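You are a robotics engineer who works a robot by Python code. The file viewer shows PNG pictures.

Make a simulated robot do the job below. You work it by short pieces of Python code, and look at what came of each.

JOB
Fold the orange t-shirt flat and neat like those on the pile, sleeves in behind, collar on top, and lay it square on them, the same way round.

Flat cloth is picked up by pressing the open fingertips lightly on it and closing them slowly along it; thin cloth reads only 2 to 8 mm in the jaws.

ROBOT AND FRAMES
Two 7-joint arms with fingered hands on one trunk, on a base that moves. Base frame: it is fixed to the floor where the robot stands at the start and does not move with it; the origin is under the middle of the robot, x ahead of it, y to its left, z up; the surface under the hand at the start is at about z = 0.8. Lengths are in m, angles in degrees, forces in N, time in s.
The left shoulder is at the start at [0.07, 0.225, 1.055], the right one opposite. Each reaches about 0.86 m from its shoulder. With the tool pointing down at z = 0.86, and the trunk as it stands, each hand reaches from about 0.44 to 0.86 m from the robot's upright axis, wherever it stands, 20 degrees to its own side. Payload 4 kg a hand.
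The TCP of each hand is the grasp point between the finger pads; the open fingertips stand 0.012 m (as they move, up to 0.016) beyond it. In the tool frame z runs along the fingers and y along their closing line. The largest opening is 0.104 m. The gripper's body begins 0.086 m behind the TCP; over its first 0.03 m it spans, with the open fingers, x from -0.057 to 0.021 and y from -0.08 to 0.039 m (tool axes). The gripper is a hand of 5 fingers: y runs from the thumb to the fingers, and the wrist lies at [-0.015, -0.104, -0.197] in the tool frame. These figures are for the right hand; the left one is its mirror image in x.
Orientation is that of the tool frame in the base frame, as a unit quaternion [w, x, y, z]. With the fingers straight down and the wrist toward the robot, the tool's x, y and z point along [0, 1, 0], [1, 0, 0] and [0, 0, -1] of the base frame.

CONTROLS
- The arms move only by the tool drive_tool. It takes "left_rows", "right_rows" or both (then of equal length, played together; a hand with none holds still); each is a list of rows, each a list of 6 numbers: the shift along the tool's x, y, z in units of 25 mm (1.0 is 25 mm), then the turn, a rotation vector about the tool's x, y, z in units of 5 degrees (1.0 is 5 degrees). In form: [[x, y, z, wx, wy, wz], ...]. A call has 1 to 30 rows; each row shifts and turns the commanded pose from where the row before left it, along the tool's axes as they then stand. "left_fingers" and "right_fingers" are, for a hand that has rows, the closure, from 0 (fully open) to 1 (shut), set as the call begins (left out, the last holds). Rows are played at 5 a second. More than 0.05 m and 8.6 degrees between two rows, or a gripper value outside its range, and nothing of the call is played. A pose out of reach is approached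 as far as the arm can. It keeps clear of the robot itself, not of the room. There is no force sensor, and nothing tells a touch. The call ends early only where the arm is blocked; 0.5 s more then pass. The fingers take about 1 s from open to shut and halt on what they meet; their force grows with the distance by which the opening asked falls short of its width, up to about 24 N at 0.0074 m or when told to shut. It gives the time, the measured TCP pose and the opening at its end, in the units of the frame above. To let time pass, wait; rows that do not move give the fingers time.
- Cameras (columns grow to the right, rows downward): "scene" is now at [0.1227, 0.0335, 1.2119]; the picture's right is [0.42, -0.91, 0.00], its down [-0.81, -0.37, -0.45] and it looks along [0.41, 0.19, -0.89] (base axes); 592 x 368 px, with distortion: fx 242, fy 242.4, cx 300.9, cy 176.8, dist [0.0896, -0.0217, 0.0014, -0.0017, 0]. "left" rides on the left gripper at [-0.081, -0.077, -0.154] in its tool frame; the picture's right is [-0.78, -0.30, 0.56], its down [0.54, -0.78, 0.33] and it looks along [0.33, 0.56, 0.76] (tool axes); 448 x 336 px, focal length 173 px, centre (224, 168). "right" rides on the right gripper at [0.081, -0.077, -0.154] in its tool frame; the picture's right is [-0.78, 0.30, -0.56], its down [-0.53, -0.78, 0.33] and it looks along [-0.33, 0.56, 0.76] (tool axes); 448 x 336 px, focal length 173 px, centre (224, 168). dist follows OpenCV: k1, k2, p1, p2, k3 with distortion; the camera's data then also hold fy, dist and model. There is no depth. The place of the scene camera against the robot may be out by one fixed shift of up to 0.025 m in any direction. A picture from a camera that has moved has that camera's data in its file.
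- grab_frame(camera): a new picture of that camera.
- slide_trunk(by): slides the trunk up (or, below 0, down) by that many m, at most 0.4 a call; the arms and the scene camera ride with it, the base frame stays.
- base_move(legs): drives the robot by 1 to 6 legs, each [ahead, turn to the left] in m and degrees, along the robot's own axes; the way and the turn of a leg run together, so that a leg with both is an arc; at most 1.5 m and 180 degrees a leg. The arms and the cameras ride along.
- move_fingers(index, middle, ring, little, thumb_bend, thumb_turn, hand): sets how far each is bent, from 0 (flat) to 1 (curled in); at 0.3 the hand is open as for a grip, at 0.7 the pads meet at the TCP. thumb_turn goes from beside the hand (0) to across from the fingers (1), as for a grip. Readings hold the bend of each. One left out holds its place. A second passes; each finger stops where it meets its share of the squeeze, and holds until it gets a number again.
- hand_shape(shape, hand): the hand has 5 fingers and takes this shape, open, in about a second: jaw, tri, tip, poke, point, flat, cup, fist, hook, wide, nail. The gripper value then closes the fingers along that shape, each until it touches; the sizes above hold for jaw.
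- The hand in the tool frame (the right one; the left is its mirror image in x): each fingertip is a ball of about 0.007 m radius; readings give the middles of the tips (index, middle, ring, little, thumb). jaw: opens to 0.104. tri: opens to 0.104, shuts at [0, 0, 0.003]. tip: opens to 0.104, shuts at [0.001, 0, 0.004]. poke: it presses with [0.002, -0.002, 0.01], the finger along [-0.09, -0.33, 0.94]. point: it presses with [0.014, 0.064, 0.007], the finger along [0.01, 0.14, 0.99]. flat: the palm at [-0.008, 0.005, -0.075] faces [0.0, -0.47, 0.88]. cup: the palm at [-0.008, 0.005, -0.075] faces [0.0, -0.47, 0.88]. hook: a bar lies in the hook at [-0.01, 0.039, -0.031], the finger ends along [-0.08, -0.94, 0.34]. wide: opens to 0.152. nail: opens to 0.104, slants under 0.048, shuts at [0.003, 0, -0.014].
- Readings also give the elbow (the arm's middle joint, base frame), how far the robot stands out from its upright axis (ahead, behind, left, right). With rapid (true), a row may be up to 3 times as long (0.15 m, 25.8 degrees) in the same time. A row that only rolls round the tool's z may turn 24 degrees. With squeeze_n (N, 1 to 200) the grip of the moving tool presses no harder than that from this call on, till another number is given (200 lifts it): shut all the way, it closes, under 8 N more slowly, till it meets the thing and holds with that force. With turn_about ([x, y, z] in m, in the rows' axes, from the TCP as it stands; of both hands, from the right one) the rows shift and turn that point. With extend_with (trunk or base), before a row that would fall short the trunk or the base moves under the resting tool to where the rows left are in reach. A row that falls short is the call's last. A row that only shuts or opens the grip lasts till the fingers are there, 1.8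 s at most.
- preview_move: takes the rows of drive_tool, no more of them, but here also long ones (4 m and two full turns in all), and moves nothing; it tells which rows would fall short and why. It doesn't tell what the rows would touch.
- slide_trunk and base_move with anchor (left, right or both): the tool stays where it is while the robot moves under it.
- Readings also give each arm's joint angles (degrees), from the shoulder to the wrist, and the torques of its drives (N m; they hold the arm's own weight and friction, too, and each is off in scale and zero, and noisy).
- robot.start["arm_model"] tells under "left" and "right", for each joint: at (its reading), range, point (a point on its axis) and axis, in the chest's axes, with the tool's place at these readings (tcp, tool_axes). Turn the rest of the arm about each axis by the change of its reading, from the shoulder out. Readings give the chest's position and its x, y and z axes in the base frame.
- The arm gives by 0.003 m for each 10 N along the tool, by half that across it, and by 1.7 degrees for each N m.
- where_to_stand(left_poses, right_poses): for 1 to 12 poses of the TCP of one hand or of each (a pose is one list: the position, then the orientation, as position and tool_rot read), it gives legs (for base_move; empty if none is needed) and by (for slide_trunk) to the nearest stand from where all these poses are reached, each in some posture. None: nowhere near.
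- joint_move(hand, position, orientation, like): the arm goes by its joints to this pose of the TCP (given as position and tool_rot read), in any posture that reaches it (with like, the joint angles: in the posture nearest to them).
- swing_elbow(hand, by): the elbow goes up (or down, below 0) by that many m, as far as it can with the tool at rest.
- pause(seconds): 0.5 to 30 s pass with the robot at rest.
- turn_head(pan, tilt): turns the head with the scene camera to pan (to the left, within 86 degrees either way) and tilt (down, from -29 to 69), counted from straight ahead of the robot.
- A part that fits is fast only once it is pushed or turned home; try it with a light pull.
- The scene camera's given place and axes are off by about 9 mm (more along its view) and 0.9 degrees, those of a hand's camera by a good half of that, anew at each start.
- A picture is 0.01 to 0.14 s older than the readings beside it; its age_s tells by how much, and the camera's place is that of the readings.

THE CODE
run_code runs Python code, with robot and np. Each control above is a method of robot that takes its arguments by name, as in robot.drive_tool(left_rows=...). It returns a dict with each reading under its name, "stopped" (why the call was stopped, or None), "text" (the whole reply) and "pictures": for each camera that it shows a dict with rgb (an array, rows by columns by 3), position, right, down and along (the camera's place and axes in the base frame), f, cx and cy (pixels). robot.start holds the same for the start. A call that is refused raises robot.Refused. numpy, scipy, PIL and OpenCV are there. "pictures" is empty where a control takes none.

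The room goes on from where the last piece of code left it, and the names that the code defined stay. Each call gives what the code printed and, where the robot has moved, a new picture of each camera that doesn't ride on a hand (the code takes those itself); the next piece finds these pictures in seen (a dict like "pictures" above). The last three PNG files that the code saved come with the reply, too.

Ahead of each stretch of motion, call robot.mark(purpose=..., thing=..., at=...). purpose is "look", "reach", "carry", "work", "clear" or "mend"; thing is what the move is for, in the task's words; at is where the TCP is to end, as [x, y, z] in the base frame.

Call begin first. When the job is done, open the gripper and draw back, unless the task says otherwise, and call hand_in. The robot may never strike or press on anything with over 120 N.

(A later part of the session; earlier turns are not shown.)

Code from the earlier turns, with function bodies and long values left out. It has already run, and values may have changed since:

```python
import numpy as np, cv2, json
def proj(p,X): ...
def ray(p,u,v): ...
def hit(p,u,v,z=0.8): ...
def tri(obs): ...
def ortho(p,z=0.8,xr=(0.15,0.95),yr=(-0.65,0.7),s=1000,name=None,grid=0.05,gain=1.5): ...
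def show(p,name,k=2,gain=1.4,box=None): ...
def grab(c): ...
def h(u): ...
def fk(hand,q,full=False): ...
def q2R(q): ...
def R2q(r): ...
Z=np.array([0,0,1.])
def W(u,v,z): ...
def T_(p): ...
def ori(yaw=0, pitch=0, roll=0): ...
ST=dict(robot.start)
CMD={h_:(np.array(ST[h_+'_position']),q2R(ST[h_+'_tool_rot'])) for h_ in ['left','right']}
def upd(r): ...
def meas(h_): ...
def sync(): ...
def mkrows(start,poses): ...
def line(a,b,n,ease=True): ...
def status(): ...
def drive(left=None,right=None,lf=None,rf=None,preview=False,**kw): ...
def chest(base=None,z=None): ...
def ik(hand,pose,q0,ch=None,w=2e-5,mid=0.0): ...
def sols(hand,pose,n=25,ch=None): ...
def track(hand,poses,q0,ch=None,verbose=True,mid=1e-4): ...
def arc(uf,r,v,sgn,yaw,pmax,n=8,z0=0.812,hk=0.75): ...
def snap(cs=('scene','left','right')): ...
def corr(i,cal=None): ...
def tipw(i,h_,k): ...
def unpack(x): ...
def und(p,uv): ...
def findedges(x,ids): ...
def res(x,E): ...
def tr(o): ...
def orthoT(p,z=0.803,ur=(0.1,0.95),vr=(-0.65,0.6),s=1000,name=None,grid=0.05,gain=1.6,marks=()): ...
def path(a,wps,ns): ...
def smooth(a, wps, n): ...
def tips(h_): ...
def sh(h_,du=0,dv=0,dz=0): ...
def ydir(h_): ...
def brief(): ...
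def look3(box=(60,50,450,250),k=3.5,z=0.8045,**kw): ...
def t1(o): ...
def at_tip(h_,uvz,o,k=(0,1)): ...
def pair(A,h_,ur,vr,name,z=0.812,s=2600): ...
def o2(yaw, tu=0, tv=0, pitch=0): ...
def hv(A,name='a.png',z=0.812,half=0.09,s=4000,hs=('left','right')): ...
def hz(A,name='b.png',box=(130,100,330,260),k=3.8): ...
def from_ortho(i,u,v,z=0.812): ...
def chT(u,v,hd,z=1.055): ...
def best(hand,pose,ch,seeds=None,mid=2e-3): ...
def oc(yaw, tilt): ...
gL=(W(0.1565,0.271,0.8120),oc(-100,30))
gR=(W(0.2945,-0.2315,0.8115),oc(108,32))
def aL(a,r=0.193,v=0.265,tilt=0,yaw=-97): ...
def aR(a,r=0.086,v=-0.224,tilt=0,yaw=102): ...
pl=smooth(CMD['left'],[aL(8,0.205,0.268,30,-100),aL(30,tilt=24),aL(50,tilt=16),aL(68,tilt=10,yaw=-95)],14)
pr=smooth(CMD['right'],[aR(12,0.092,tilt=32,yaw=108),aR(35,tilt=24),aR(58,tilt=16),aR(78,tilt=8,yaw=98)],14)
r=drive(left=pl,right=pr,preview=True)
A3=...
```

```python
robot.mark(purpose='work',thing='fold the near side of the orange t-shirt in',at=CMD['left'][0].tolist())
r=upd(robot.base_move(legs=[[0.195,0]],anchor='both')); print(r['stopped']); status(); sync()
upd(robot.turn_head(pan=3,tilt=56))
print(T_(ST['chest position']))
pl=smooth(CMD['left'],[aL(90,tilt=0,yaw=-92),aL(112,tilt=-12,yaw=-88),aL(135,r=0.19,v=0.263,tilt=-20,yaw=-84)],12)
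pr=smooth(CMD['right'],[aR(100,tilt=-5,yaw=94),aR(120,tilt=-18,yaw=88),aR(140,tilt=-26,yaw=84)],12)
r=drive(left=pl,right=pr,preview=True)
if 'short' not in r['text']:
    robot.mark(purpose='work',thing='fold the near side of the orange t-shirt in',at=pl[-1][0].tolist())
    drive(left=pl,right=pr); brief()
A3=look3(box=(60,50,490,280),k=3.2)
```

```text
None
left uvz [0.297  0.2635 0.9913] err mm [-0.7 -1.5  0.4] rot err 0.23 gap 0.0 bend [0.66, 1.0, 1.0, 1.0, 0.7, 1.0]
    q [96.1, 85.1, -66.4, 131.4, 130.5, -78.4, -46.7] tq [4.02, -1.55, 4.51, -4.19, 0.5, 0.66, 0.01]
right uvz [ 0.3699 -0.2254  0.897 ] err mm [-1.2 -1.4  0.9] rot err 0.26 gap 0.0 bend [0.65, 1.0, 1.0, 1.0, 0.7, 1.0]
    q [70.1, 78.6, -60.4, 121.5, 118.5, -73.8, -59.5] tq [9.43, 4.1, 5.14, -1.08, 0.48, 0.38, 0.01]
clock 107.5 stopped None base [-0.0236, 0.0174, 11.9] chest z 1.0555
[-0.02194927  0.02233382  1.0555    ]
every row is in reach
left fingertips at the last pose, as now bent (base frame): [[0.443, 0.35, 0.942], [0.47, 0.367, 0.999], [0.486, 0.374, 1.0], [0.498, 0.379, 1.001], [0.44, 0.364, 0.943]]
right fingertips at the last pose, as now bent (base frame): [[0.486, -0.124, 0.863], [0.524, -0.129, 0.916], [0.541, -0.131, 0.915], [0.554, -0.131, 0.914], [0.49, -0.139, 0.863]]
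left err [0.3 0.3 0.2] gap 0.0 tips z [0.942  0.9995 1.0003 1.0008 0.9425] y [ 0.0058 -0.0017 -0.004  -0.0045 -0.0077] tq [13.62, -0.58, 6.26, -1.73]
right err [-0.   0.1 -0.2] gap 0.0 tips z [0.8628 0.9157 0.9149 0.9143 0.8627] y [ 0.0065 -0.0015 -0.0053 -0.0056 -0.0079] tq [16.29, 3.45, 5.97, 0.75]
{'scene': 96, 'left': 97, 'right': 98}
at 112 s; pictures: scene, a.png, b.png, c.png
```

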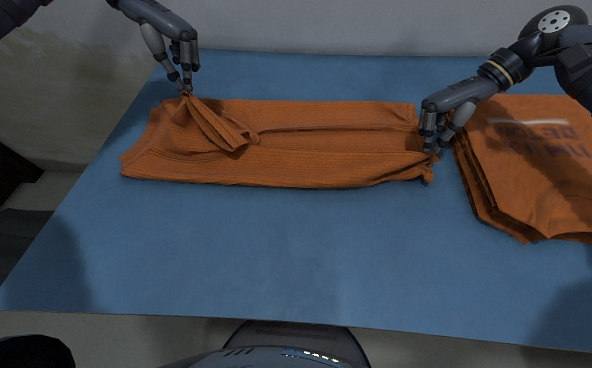

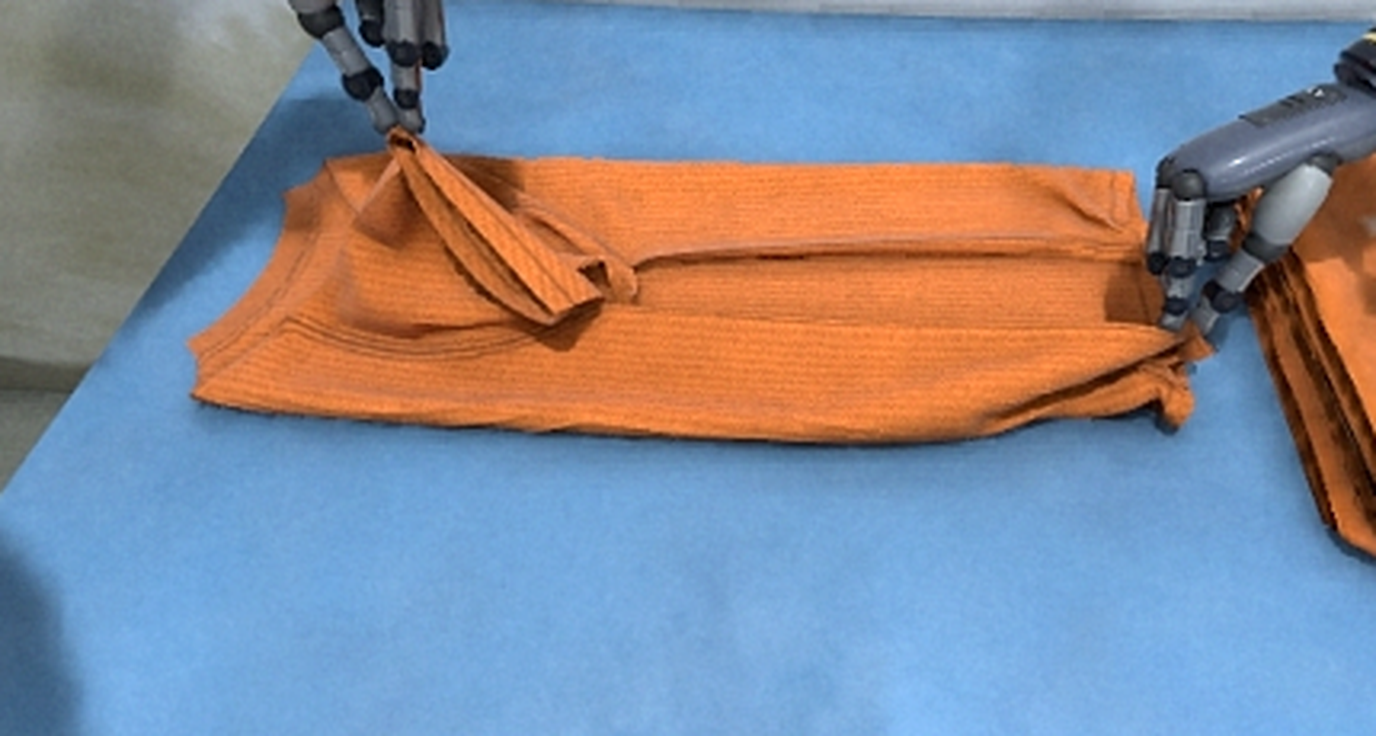

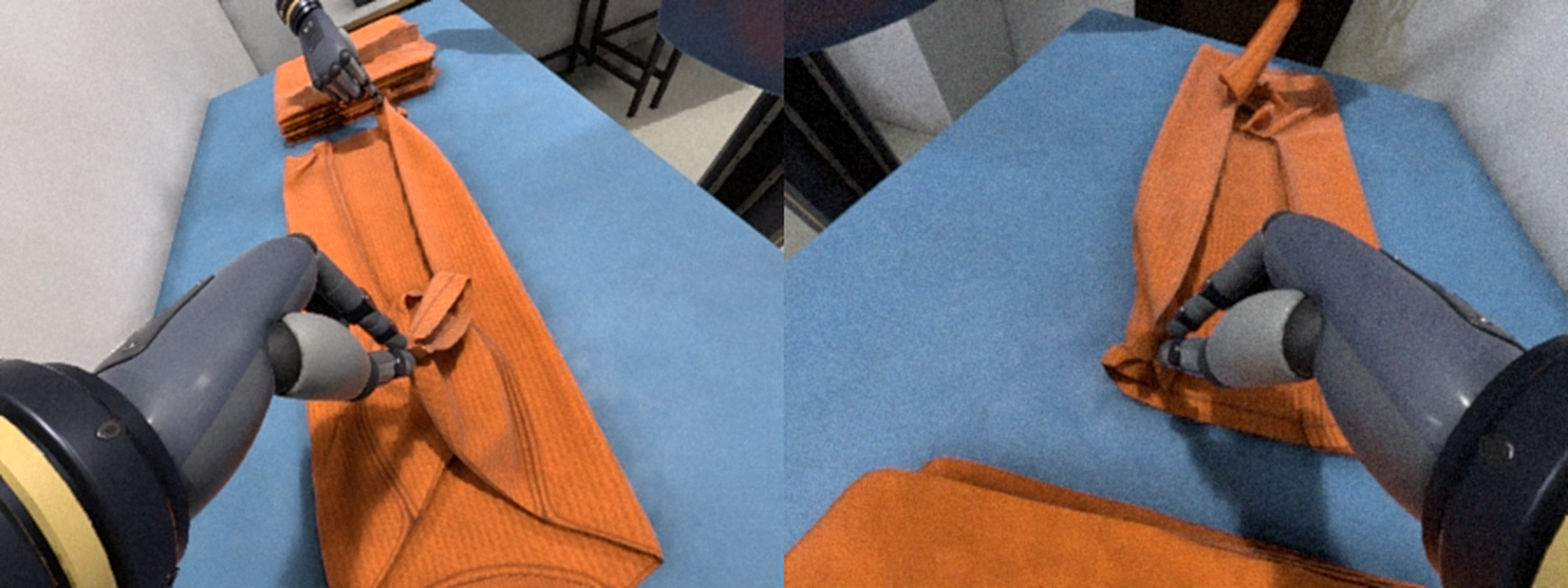

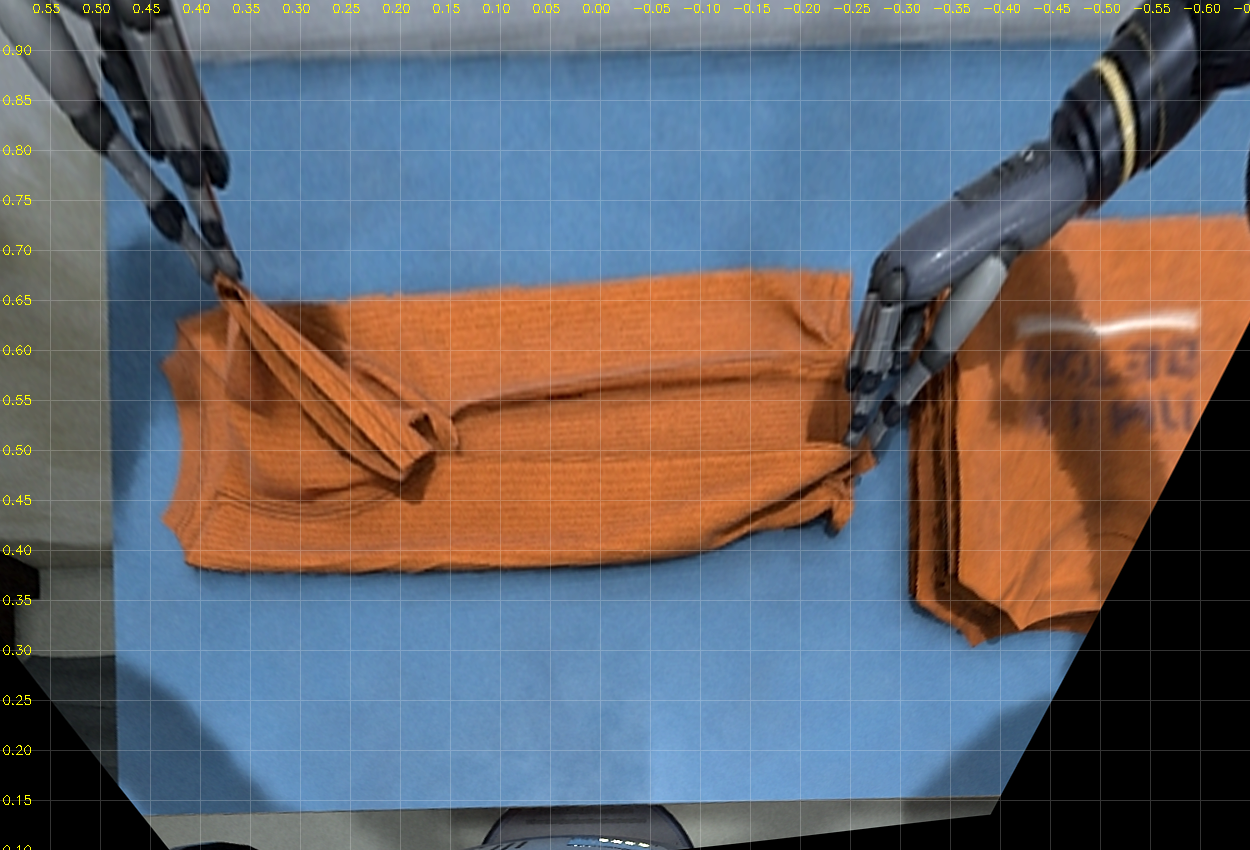

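```python
show(A3['scene'],'a.png',k=10,box=(340,120,460,200),gain=2.1)
show(A3['right'],'b.png',k=7,box=(160,130,330,270),gain=2.4)
show(A3['left'],'c.png',k=7,box=(190,130,330,300),gain=2.1)
print(t1([(96,234,151),(97,269,159)]),t1([(96,248,143),(97,249,157)]))
print(t1([(96,427,184),(98,184,206)]))
```

```text
(array([0.4284, 0.1725, 0.8546]), array([0.0015, 0.0015])) (array([0.4594, 0.1507, 0.8476]), array([0.001, 0.001]))
(array([ 0.4116, -0.2318,  0.8127]), array([0.0004, 0.0004]))
at 112 s; pictures: a.png, b.png, c.png
```

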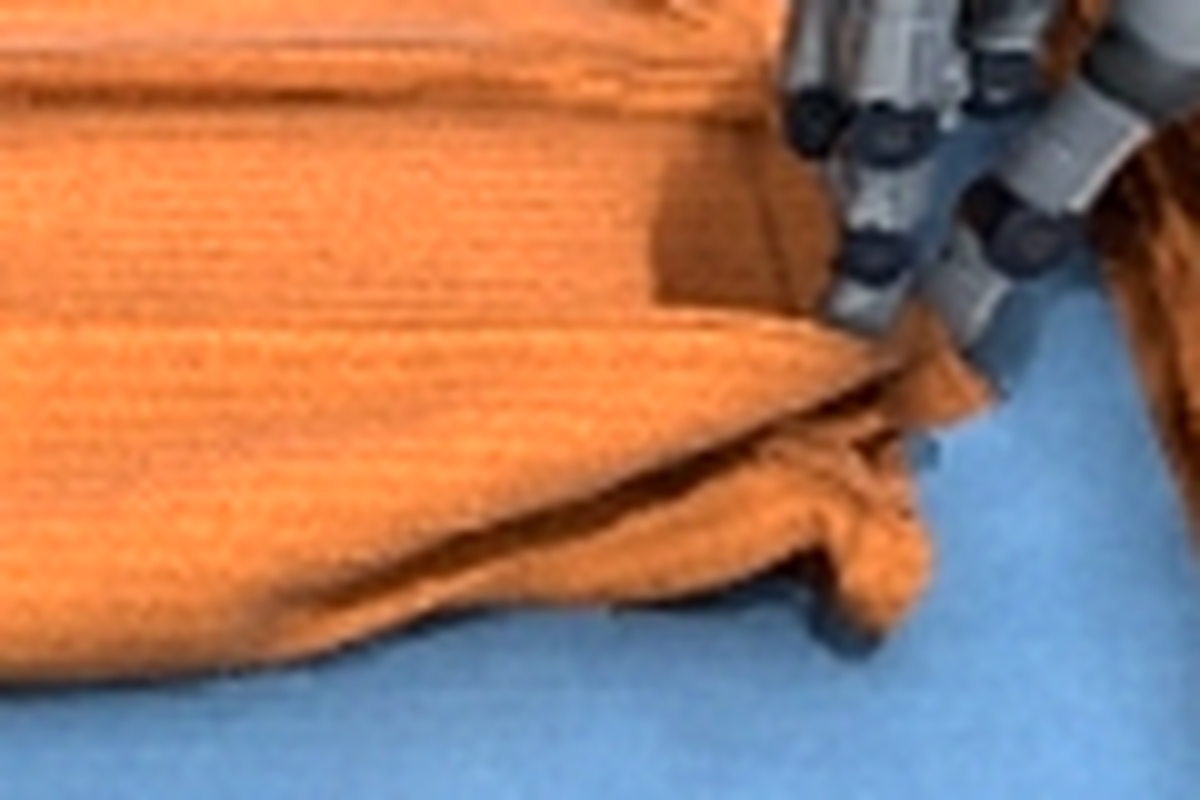

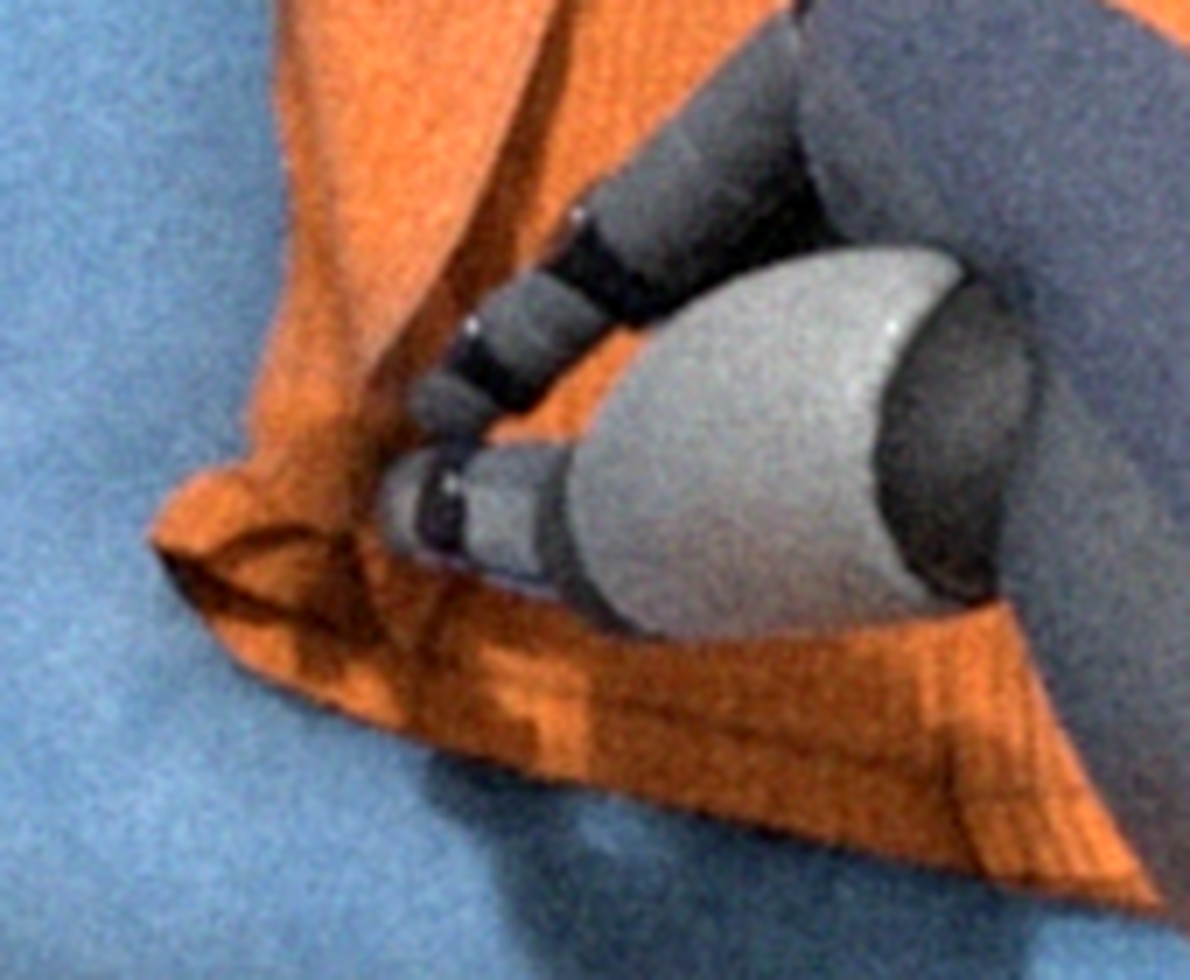

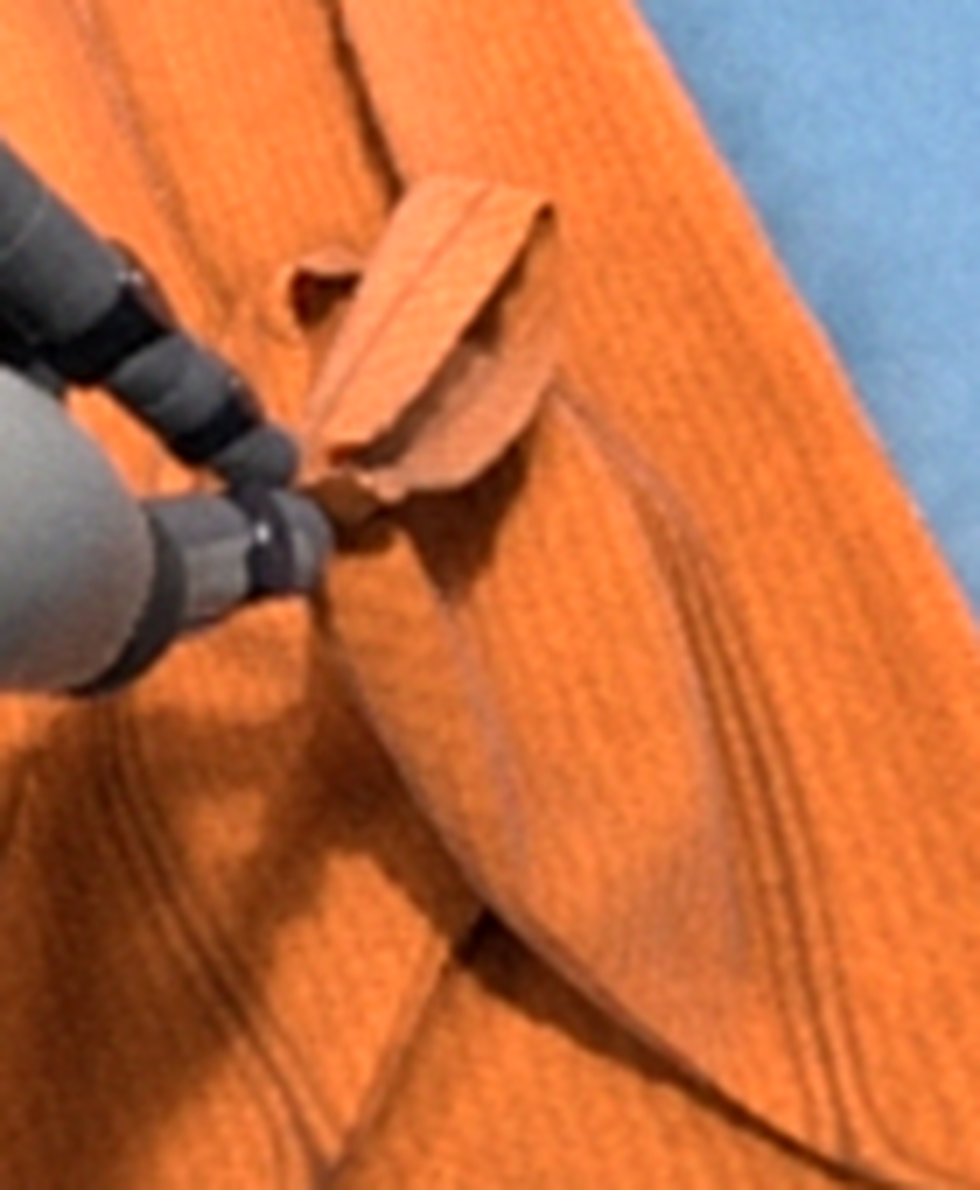

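```python
pl=smooth(CMD['left'],[(W(0.44,0.258,0.985),oc(-86,-12))],9)
pr=smooth(CMD['right'],[(W(0.40,-0.23,0.895),oc(90,-8)),(W(0.345,-0.234,0.868),oc(96,8))],9)
r=drive(left=pl,right=pr,preview=True)
if 'short' not in r['text']:
    robot.mark(purpose='mend',thing='buckle at the near hem fold',at=pr[-1][0].tolist())
    drive(left=pl,right=pr); brief()
    A3=look3(box=(60,50,490,280),k=3.2)
```

```text
every row is in reach
left fingertips at the last pose, as now bent (base frame): [[0.381, 0.333, 0.981], [0.401, 0.347, 1.041], [0.417, 0.353, 1.045], [0.429, 0.357, 1.047], [0.378, 0.347, 0.981]]
right fingertips at the last pose, as now bent (base frame): [[0.382, -0.155, 0.863], [0.386, -0.164, 0.928], [0.401, -0.162, 0.936], [0.412, -0.16, 0.943], [0.388, -0.169, 0.864]]
left err [-0.4 -0.1  0.4] gap 0.0 tips z [0.9804 1.0416 1.0449 1.0471 0.9812] y [ 0.0058 -0.0017 -0.004  -0.0045 -0.0077] tq [10.95, 0.18, 6.68, -2.33]
right err [-0.   0.1  0. ] gap 0.0 tips z [0.863  0.927  0.9358 0.9427 0.864 ] y [ 0.0065 -0.0015 -0.0053 -0.0056 -0.0079] tq [8.31, 4.85, 4.96, -0.8]
{'scene': 99, 'left': 100, 'right': 101}
at 119 s; pictures: scene, a.png, b.png, c.png
```

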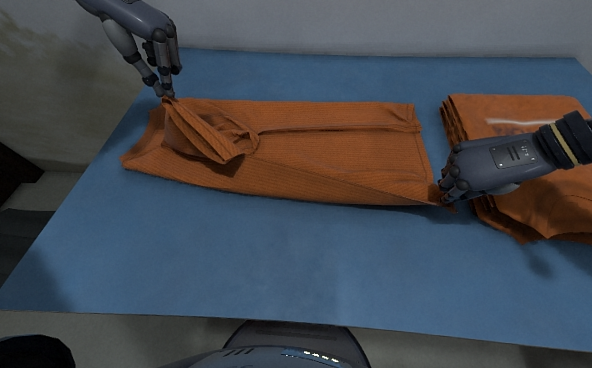

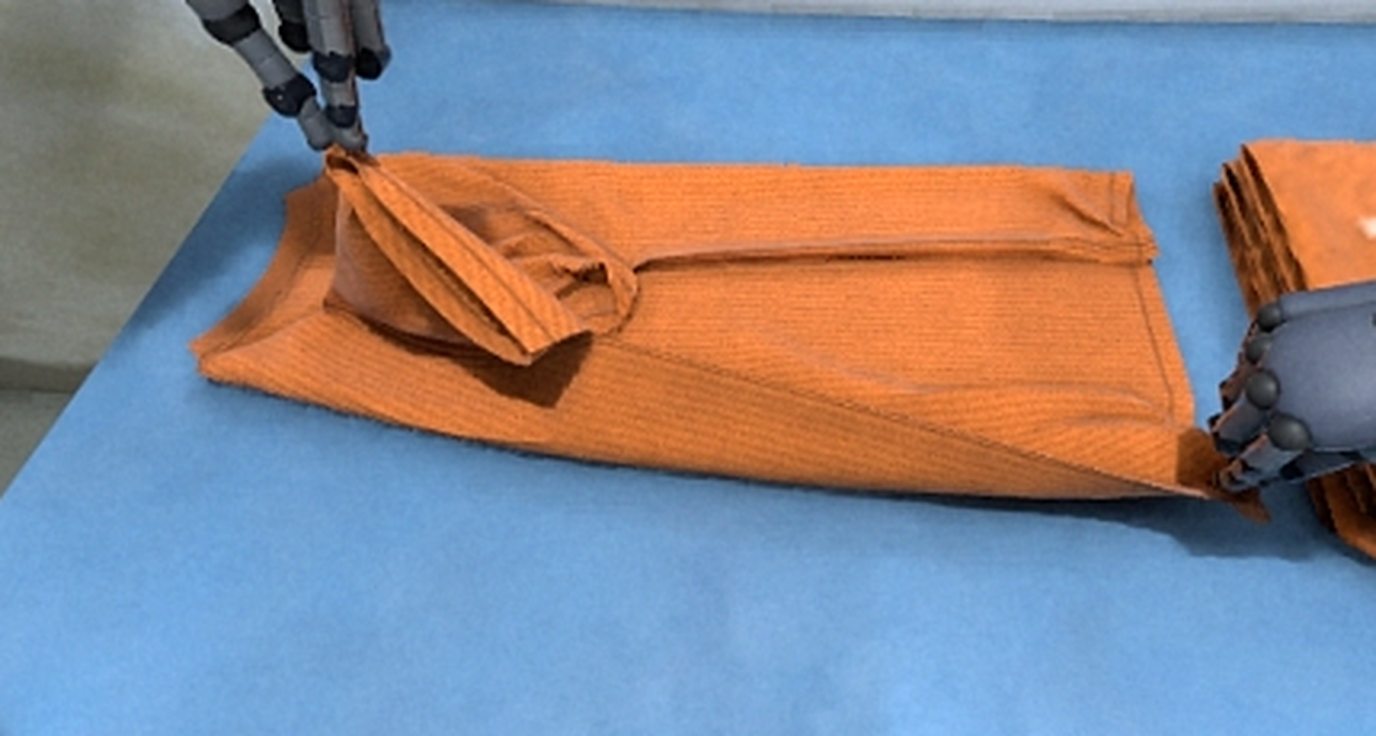

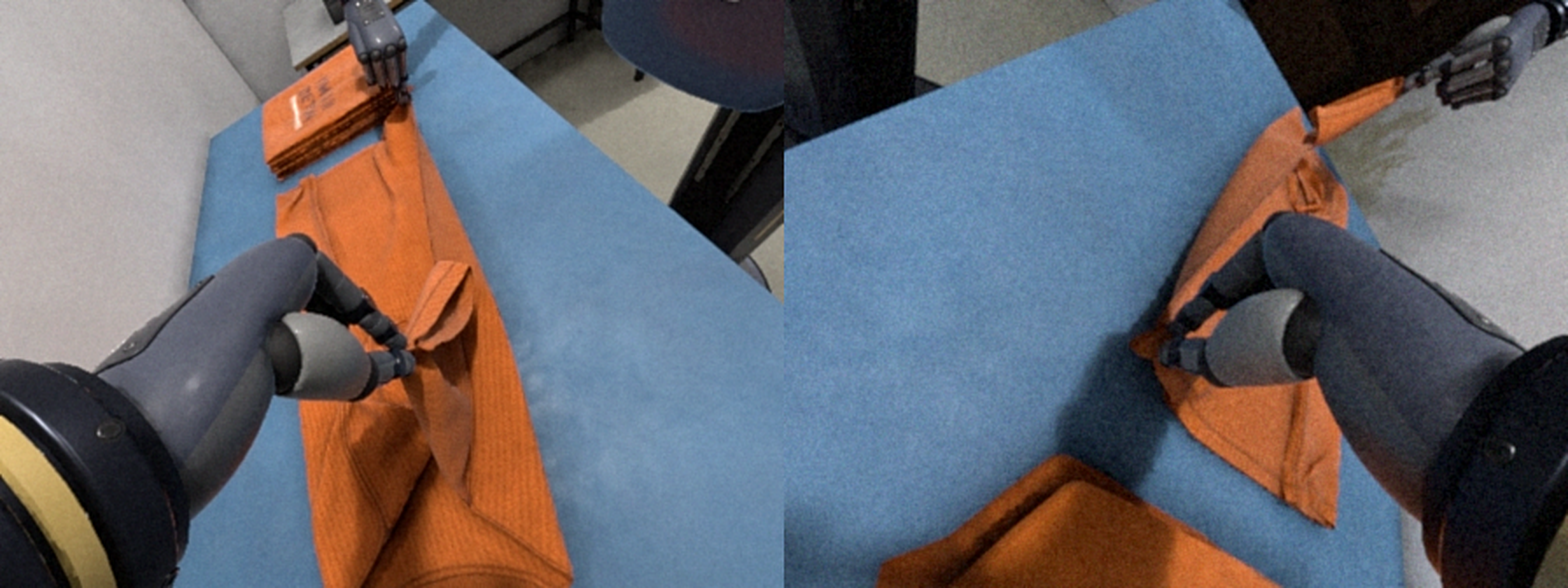

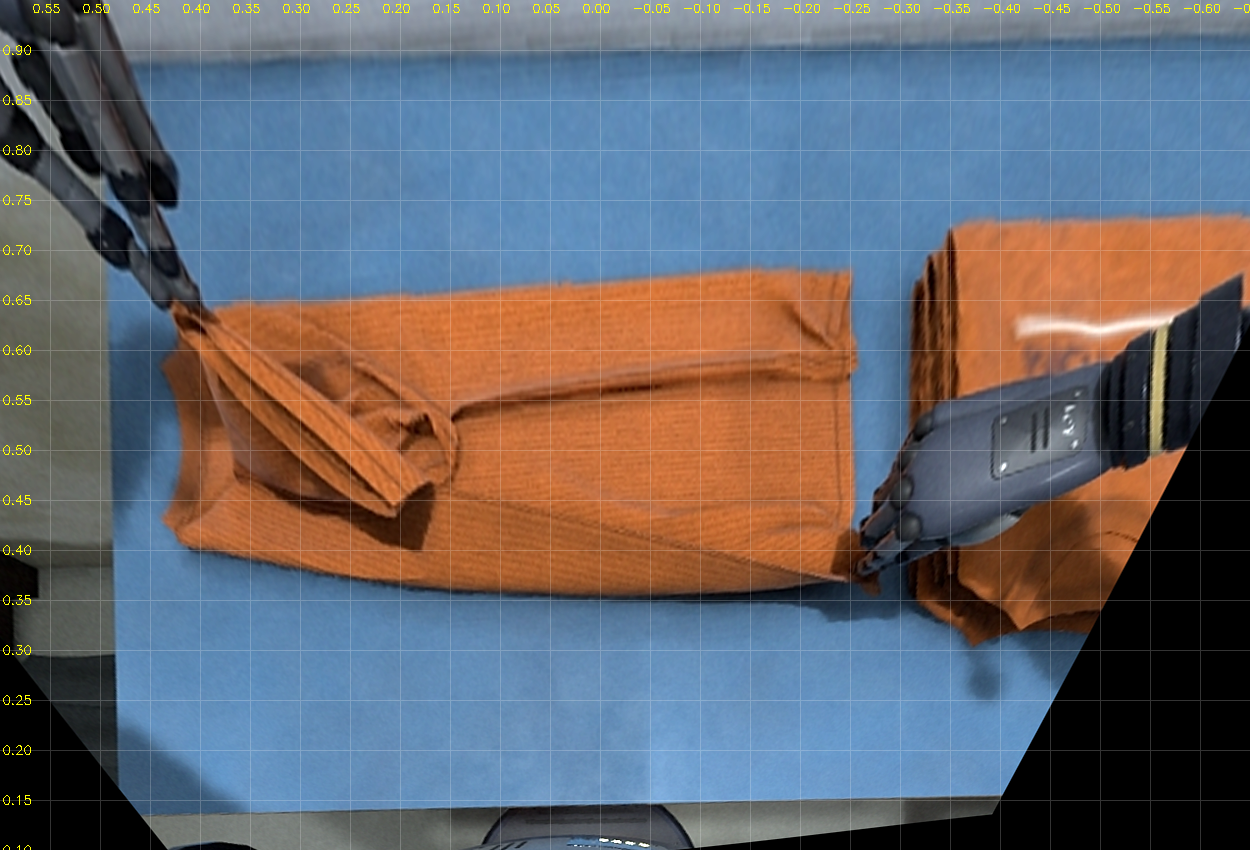

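```python
pl1=smooth(CMD['left'],[(W(0.36,0.268,0.985),oc(-90,0)),(W(0.295,0.274,0.96),oc(-92,6))],7)
pr1=smooth(CMD['right'],[(W(0.322,-0.232,0.846),oc(92,-18))],7)
pl=smooth(pl1[-1],[(W(0.37,0.272,0.968),oc(-90,-8)),(W(0.46,0.269,0.945),oc(-86,-18)),(W(0.525,0.267,0.89),oc(-84,-22)),(W(0.548,0.266,0.858),oc(-84,-22))],16)
pr=smooth(pr1[-1],[(W(0.365,-0.231,0.855),oc(88,-30)),(W(0.415,-0.23,0.856),oc(86,-34)),(W(0.452,-0.23,0.845),oc(84,-34)),(W(0.465,-0.23,0.834),oc(84,-32))],16)
r=drive(left=pl1+pl,right=pr1+pr,preview=True)
if 'short' not in r['text']:
    robot.mark(purpose='work',thing='fold the near side of the orange t-shirt in',at=pl[-1][0].tolist())
    drive(left=pl1+pl,right=pr1+pr); brief()
    A3=look3(box=(60,50,490,280),k=3.2)
```

```text
every row is in reach
left fingertips at the last pose, as now bent (base frame): [[0.485, 0.361, 0.854], [0.514, 0.379, 0.91], [0.531, 0.386, 0.91], [0.543, 0.391, 0.91], [0.482, 0.375, 0.855]]
right fingertips at the last pose, as now bent (base frame): [[0.497, -0.128, 0.83], [0.54, -0.133, 0.879], [0.557, -0.134, 0.876], [0.57, -0.134, 0.874], [0.501, -0.142, 0.83]]
left err [ 0.9 -0.4 -0.1] gap 0.0 tips z [0.8534 0.9097 0.9098 0.9098 0.8538] y [ 0.0058 -0.0017 -0.004  -0.0045 -0.0077] tq [14.66, 0.58, 5.38, -1.12]
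right err [-0.1  0.6 -0.2] gap 0.0 tips z [0.8298 0.8785 0.8758 0.8737 0.8295] y [ 0.0065 -0.0015 -0.0053 -0.0056 -0.0079] tq [16.81, 2.65, 5.7, 0.55]
{'scene': 102, 'left': 103, 'right': 104}
at 128 s; pictures: scene, a.png, b.png, c.png
```

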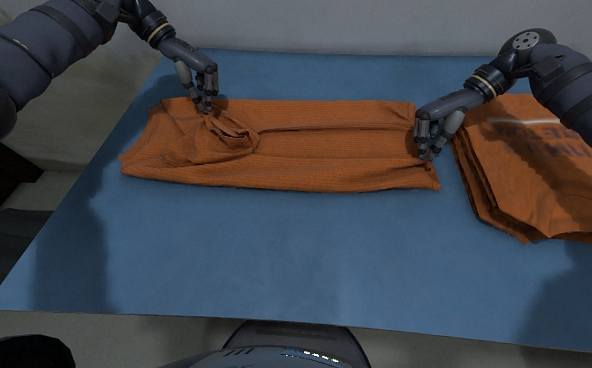

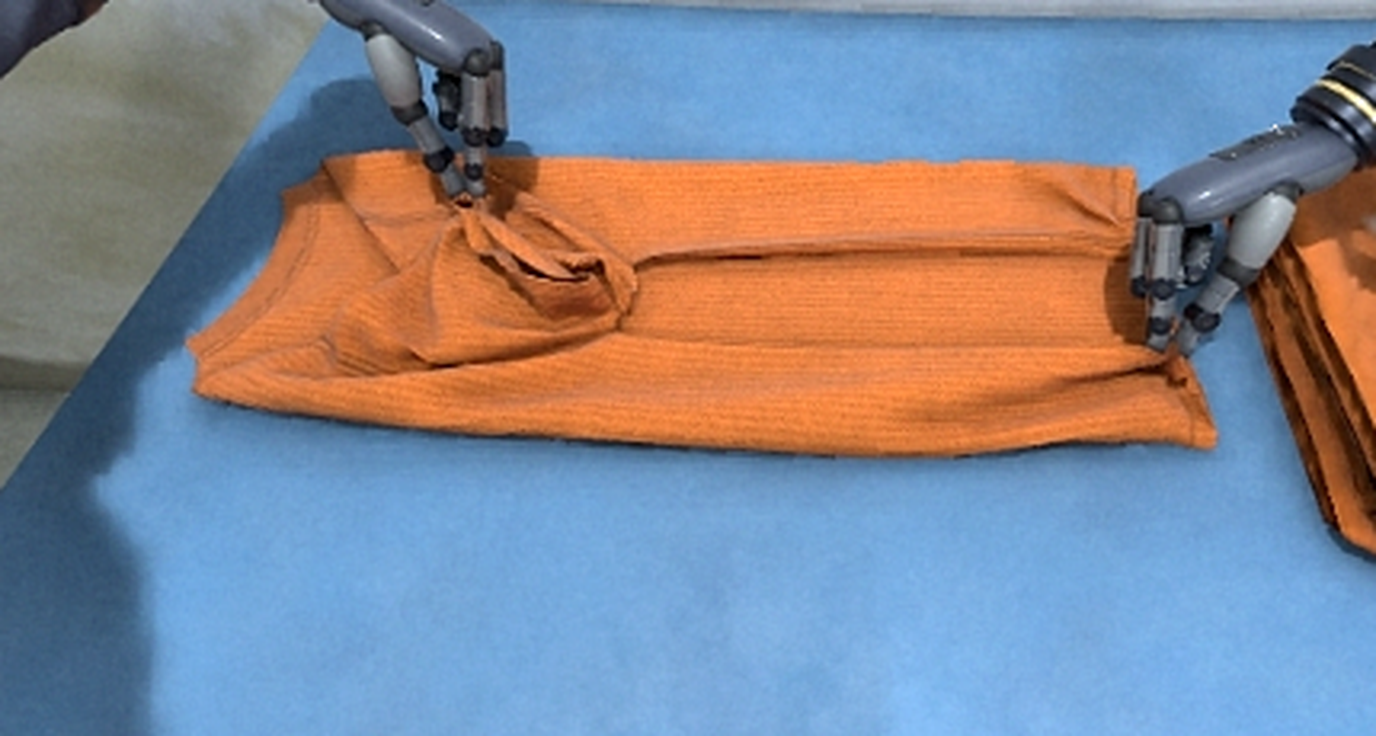

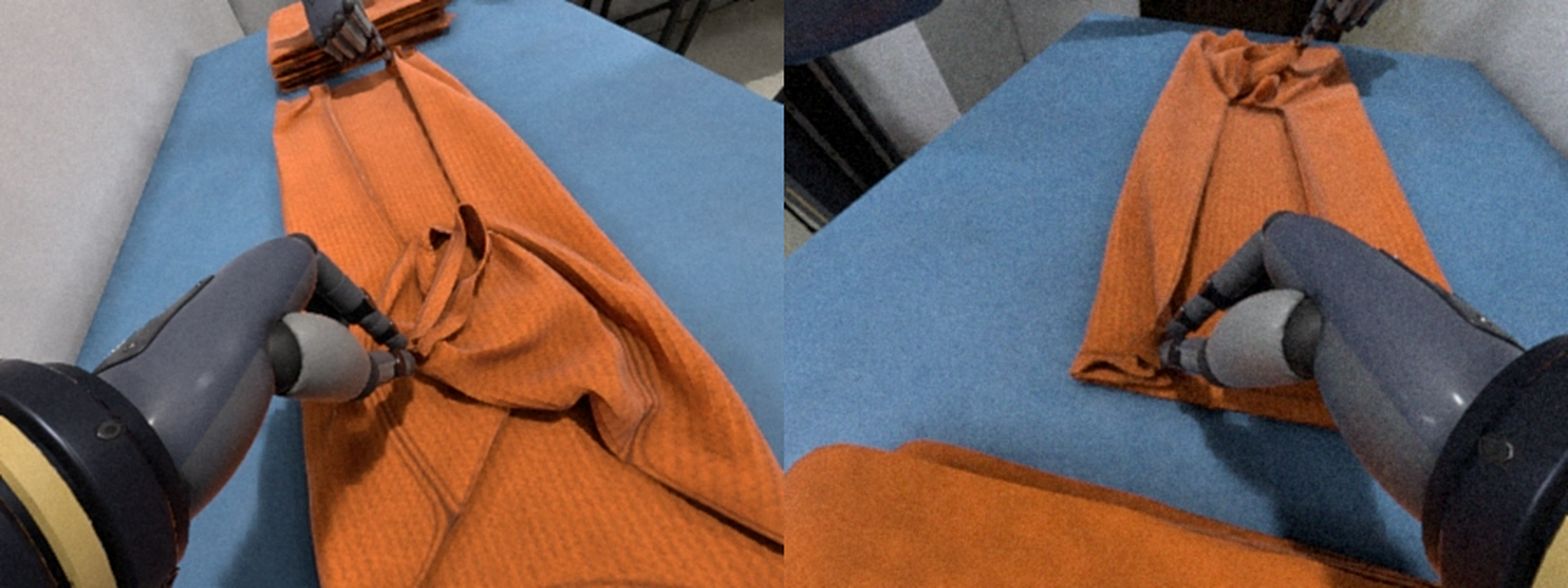

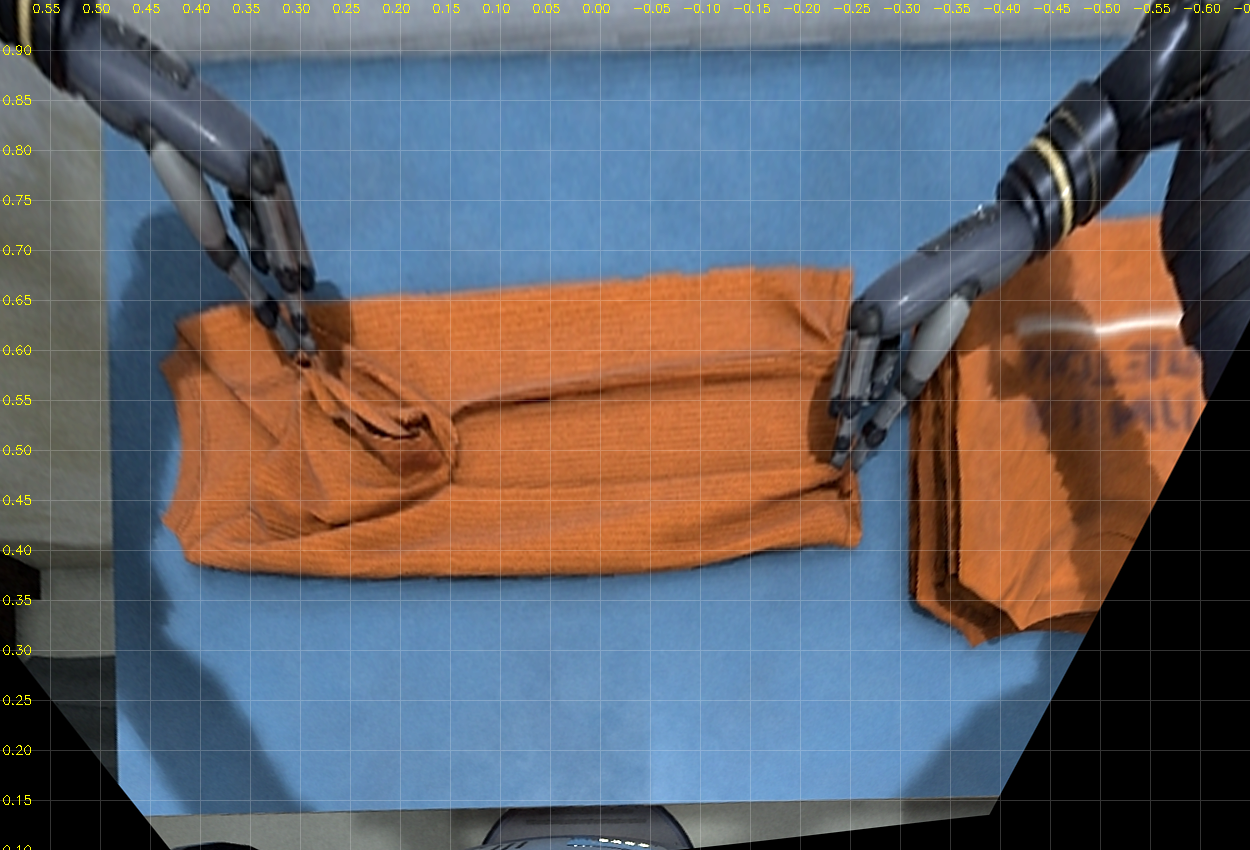

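```python
print(ST['clock'], T_(CMD['left'][0]), T_(CMD['right'][0]))
pl=smooth(CMD['left'],[(W(0.570,0.262,0.852),oc(-84,-20)),(W(0.578,0.261,0.841),oc(-84,-18))],6)
pr=line(CMD['right'],(W(0.476,-0.232,0.825),oc(84,-30)),6)
r=drive(left=pl,right=pr,preview=True)
if 'short' not in r['text']:
    robot.mark(purpose='work',thing='fold the near side of the orange t-shirt in',at=pl[-1][0].tolist())
    drive(left=pl,right=pr); brief()
    A3=look3(box=(60,50,490,280),k=3.2)
```

```text
127.9 [0.548 0.266 0.858] [ 0.465 -0.23   0.834]
every row is in reach
left fingertips at the last pose, as now bent (base frame): [[0.516, 0.362, 0.837], [0.541, 0.379, 0.895], [0.557, 0.386, 0.896], [0.57, 0.391, 0.897], [0.513, 0.376, 0.838]]
right fingertips at the last pose, as now bent (base frame): [[0.508, -0.127, 0.821], [0.55, -0.133, 0.871], [0.567, -0.134, 0.869], [0.58, -0.134, 0.867], [0.512, -0.142, 0.821]]
left err [ 0.5 -0.5  0.1] gap 0.0 tips z [0.8364 0.8949 0.8963 0.8972 0.837 ] y [ 0.0058 -0.0017 -0.004  -0.0045 -0.0077] tq [16.15, 0.34, 4.84, -1.23]
right err [ 0.  -0.3 -0.5] gap 0.0 tips z [0.8204 0.8705 0.8683 0.8667 0.8202] y [ 0.0065 -0.0015 -0.0053 -0.0056 -0.0079] tq [17.62, 2.57, 5.56, 0.58]
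{'scene': 105, 'left': 106, 'right': 107}
at 134 s; pictures: scene, a.png, b.png, c.png
```

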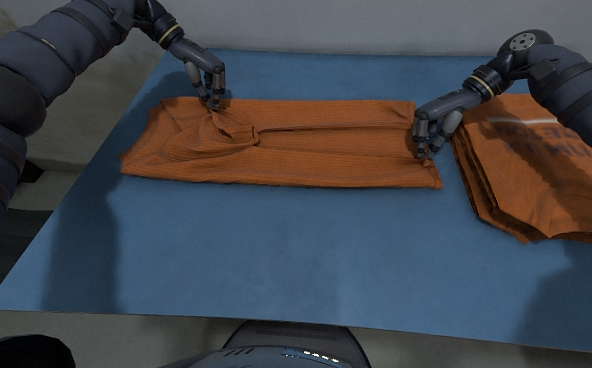

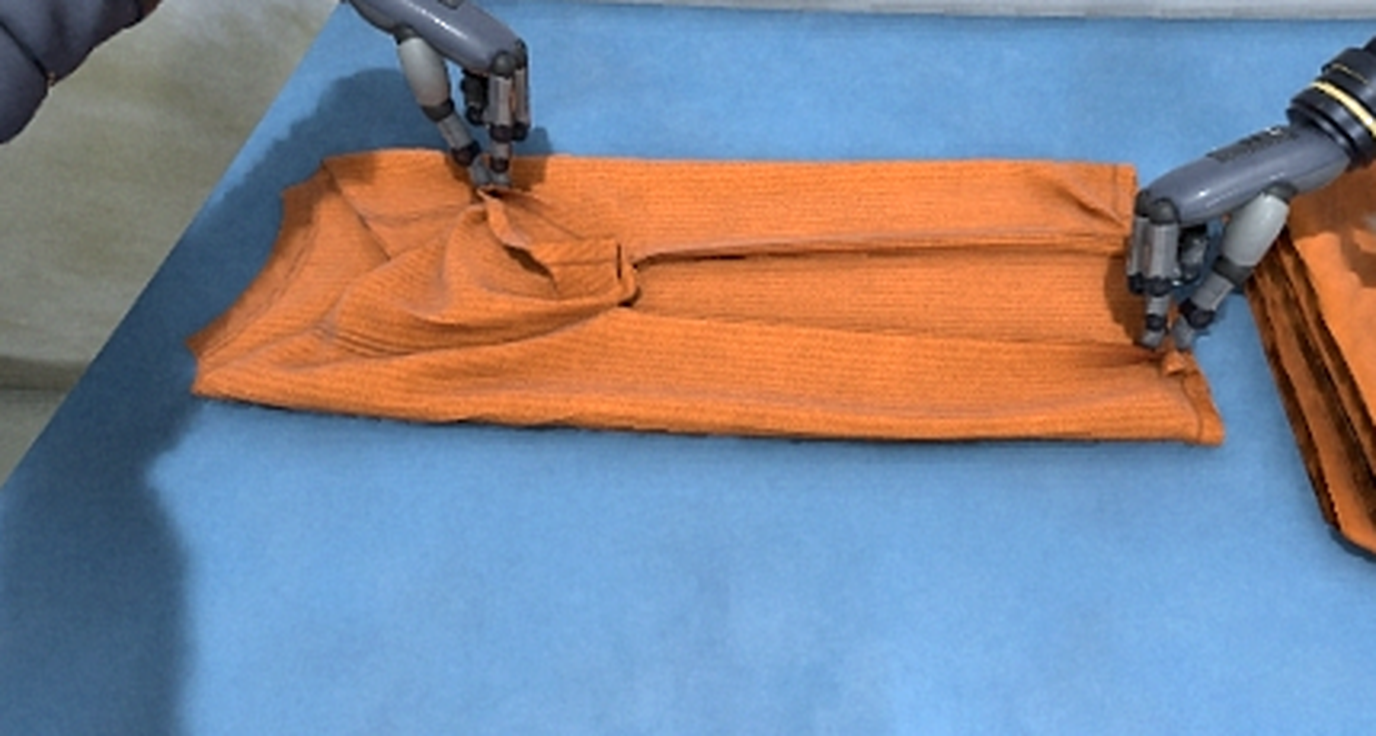

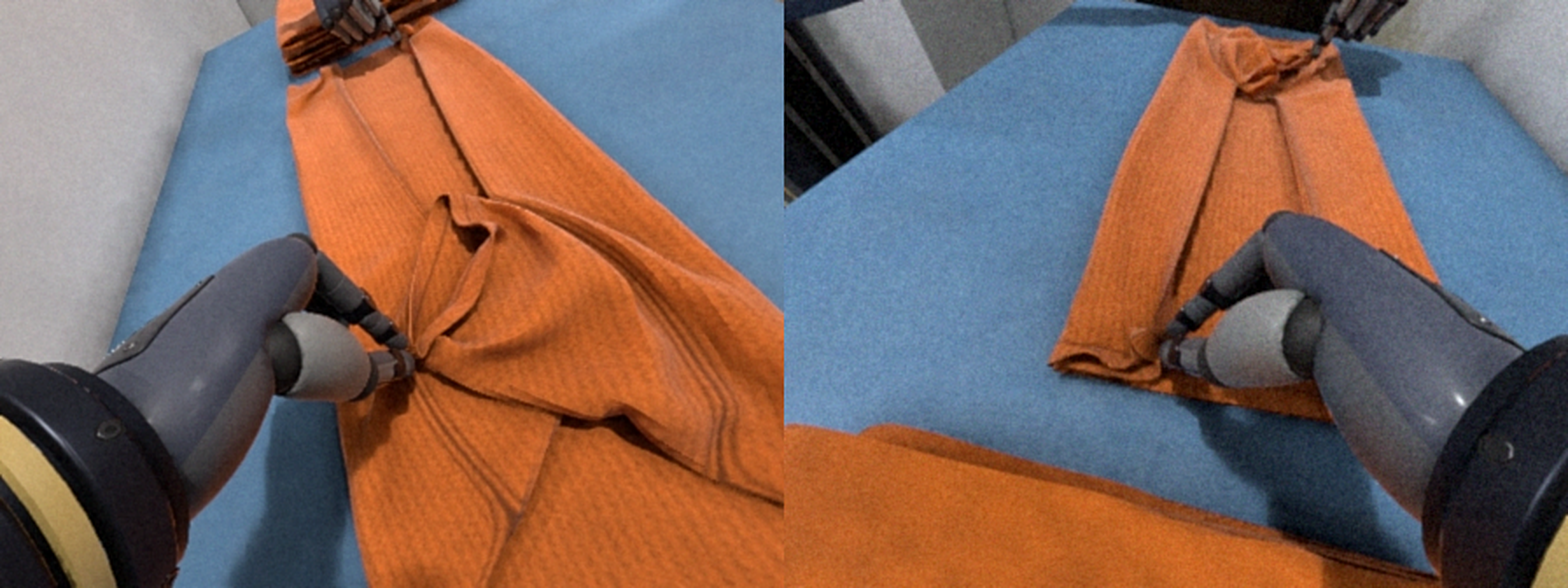

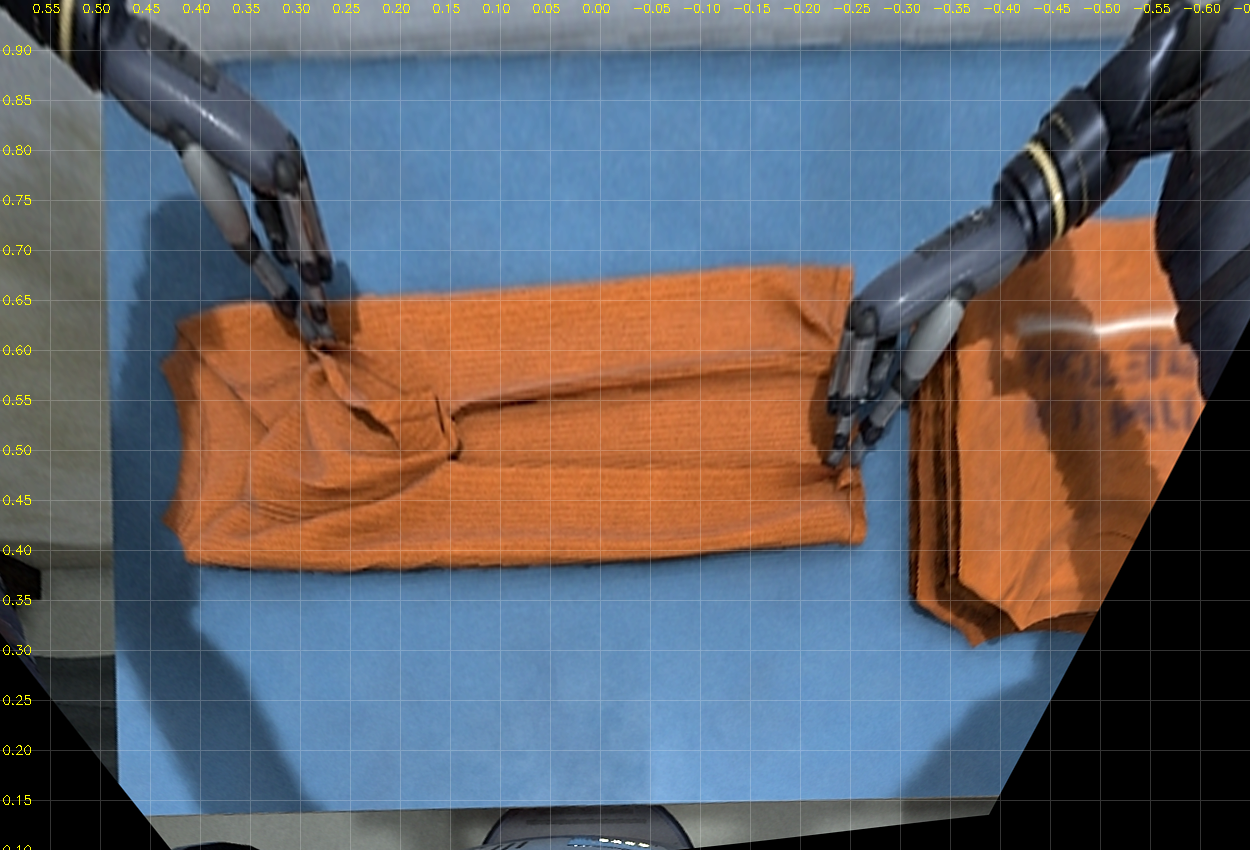

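```python
pl=[sh('left',du=0.003,dz=-0.003)]*3; pl+=smooth(pl[-1],[(W(0.588,0.266,0.862),oc(-84,-14)),(W(0.56,0.30,0.93),oc(-78,0))],8)
pr=[CMD['right']]*3; pr+=smooth(pr[-1],[(W(0.484,-0.232,0.85),oc(84,-24)),(W(0.50,-0.225,0.93),oc(75,0))],8)
r=drive(left=pl,right=pr,preview=True)
if 'short' not in r['text']:
    robot.mark(purpose='clear',thing='near side of the orange t-shirt',at=pl[-1][0].tolist())
    drive(left=pl,right=pr,lf=0.62,rf=0.62); brief()
    A3=look3(box=(60,50,490,280),k=3.2,z=0.812)
```

```text
every row is in reach
left fingertips at the last pose, as now bent (base frame): [[0.493, 0.398, 0.925], [0.499, 0.409, 0.989], [0.513, 0.417, 0.996], [0.523, 0.423, 1.001], [0.488, 0.411, 0.926]]
right fingertips at the last pose, as now bent (base frame): [[0.534, -0.115, 0.925], [0.544, -0.125, 0.989], [0.559, -0.129, 0.995], [0.571, -0.131, 1.0], [0.535, -0.13, 0.926]]
left err [ 0.5 -0.1  0.7] gap 0.0405 tips z [0.9264 0.9779 0.9861 0.9935 0.9271] y [ 0.027  -0.0041 -0.006  -0.0087 -0.0284] tq [12.35, -0.51, 6.72, -1.86]
right err [ 0.   0.1 -0.5] gap 0.04 tips z [0.9255 0.9755 0.9852 0.9917 0.9261] y [ 0.0268 -0.0038 -0.0076 -0.0089 -0.027 ] tq [14.68, 1.4, 6.21, -0.47]
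{'scene': 108, 'left': 109, 'right': 110}
at 138 s; pictures: scene, a.png, b.png, c.png
```

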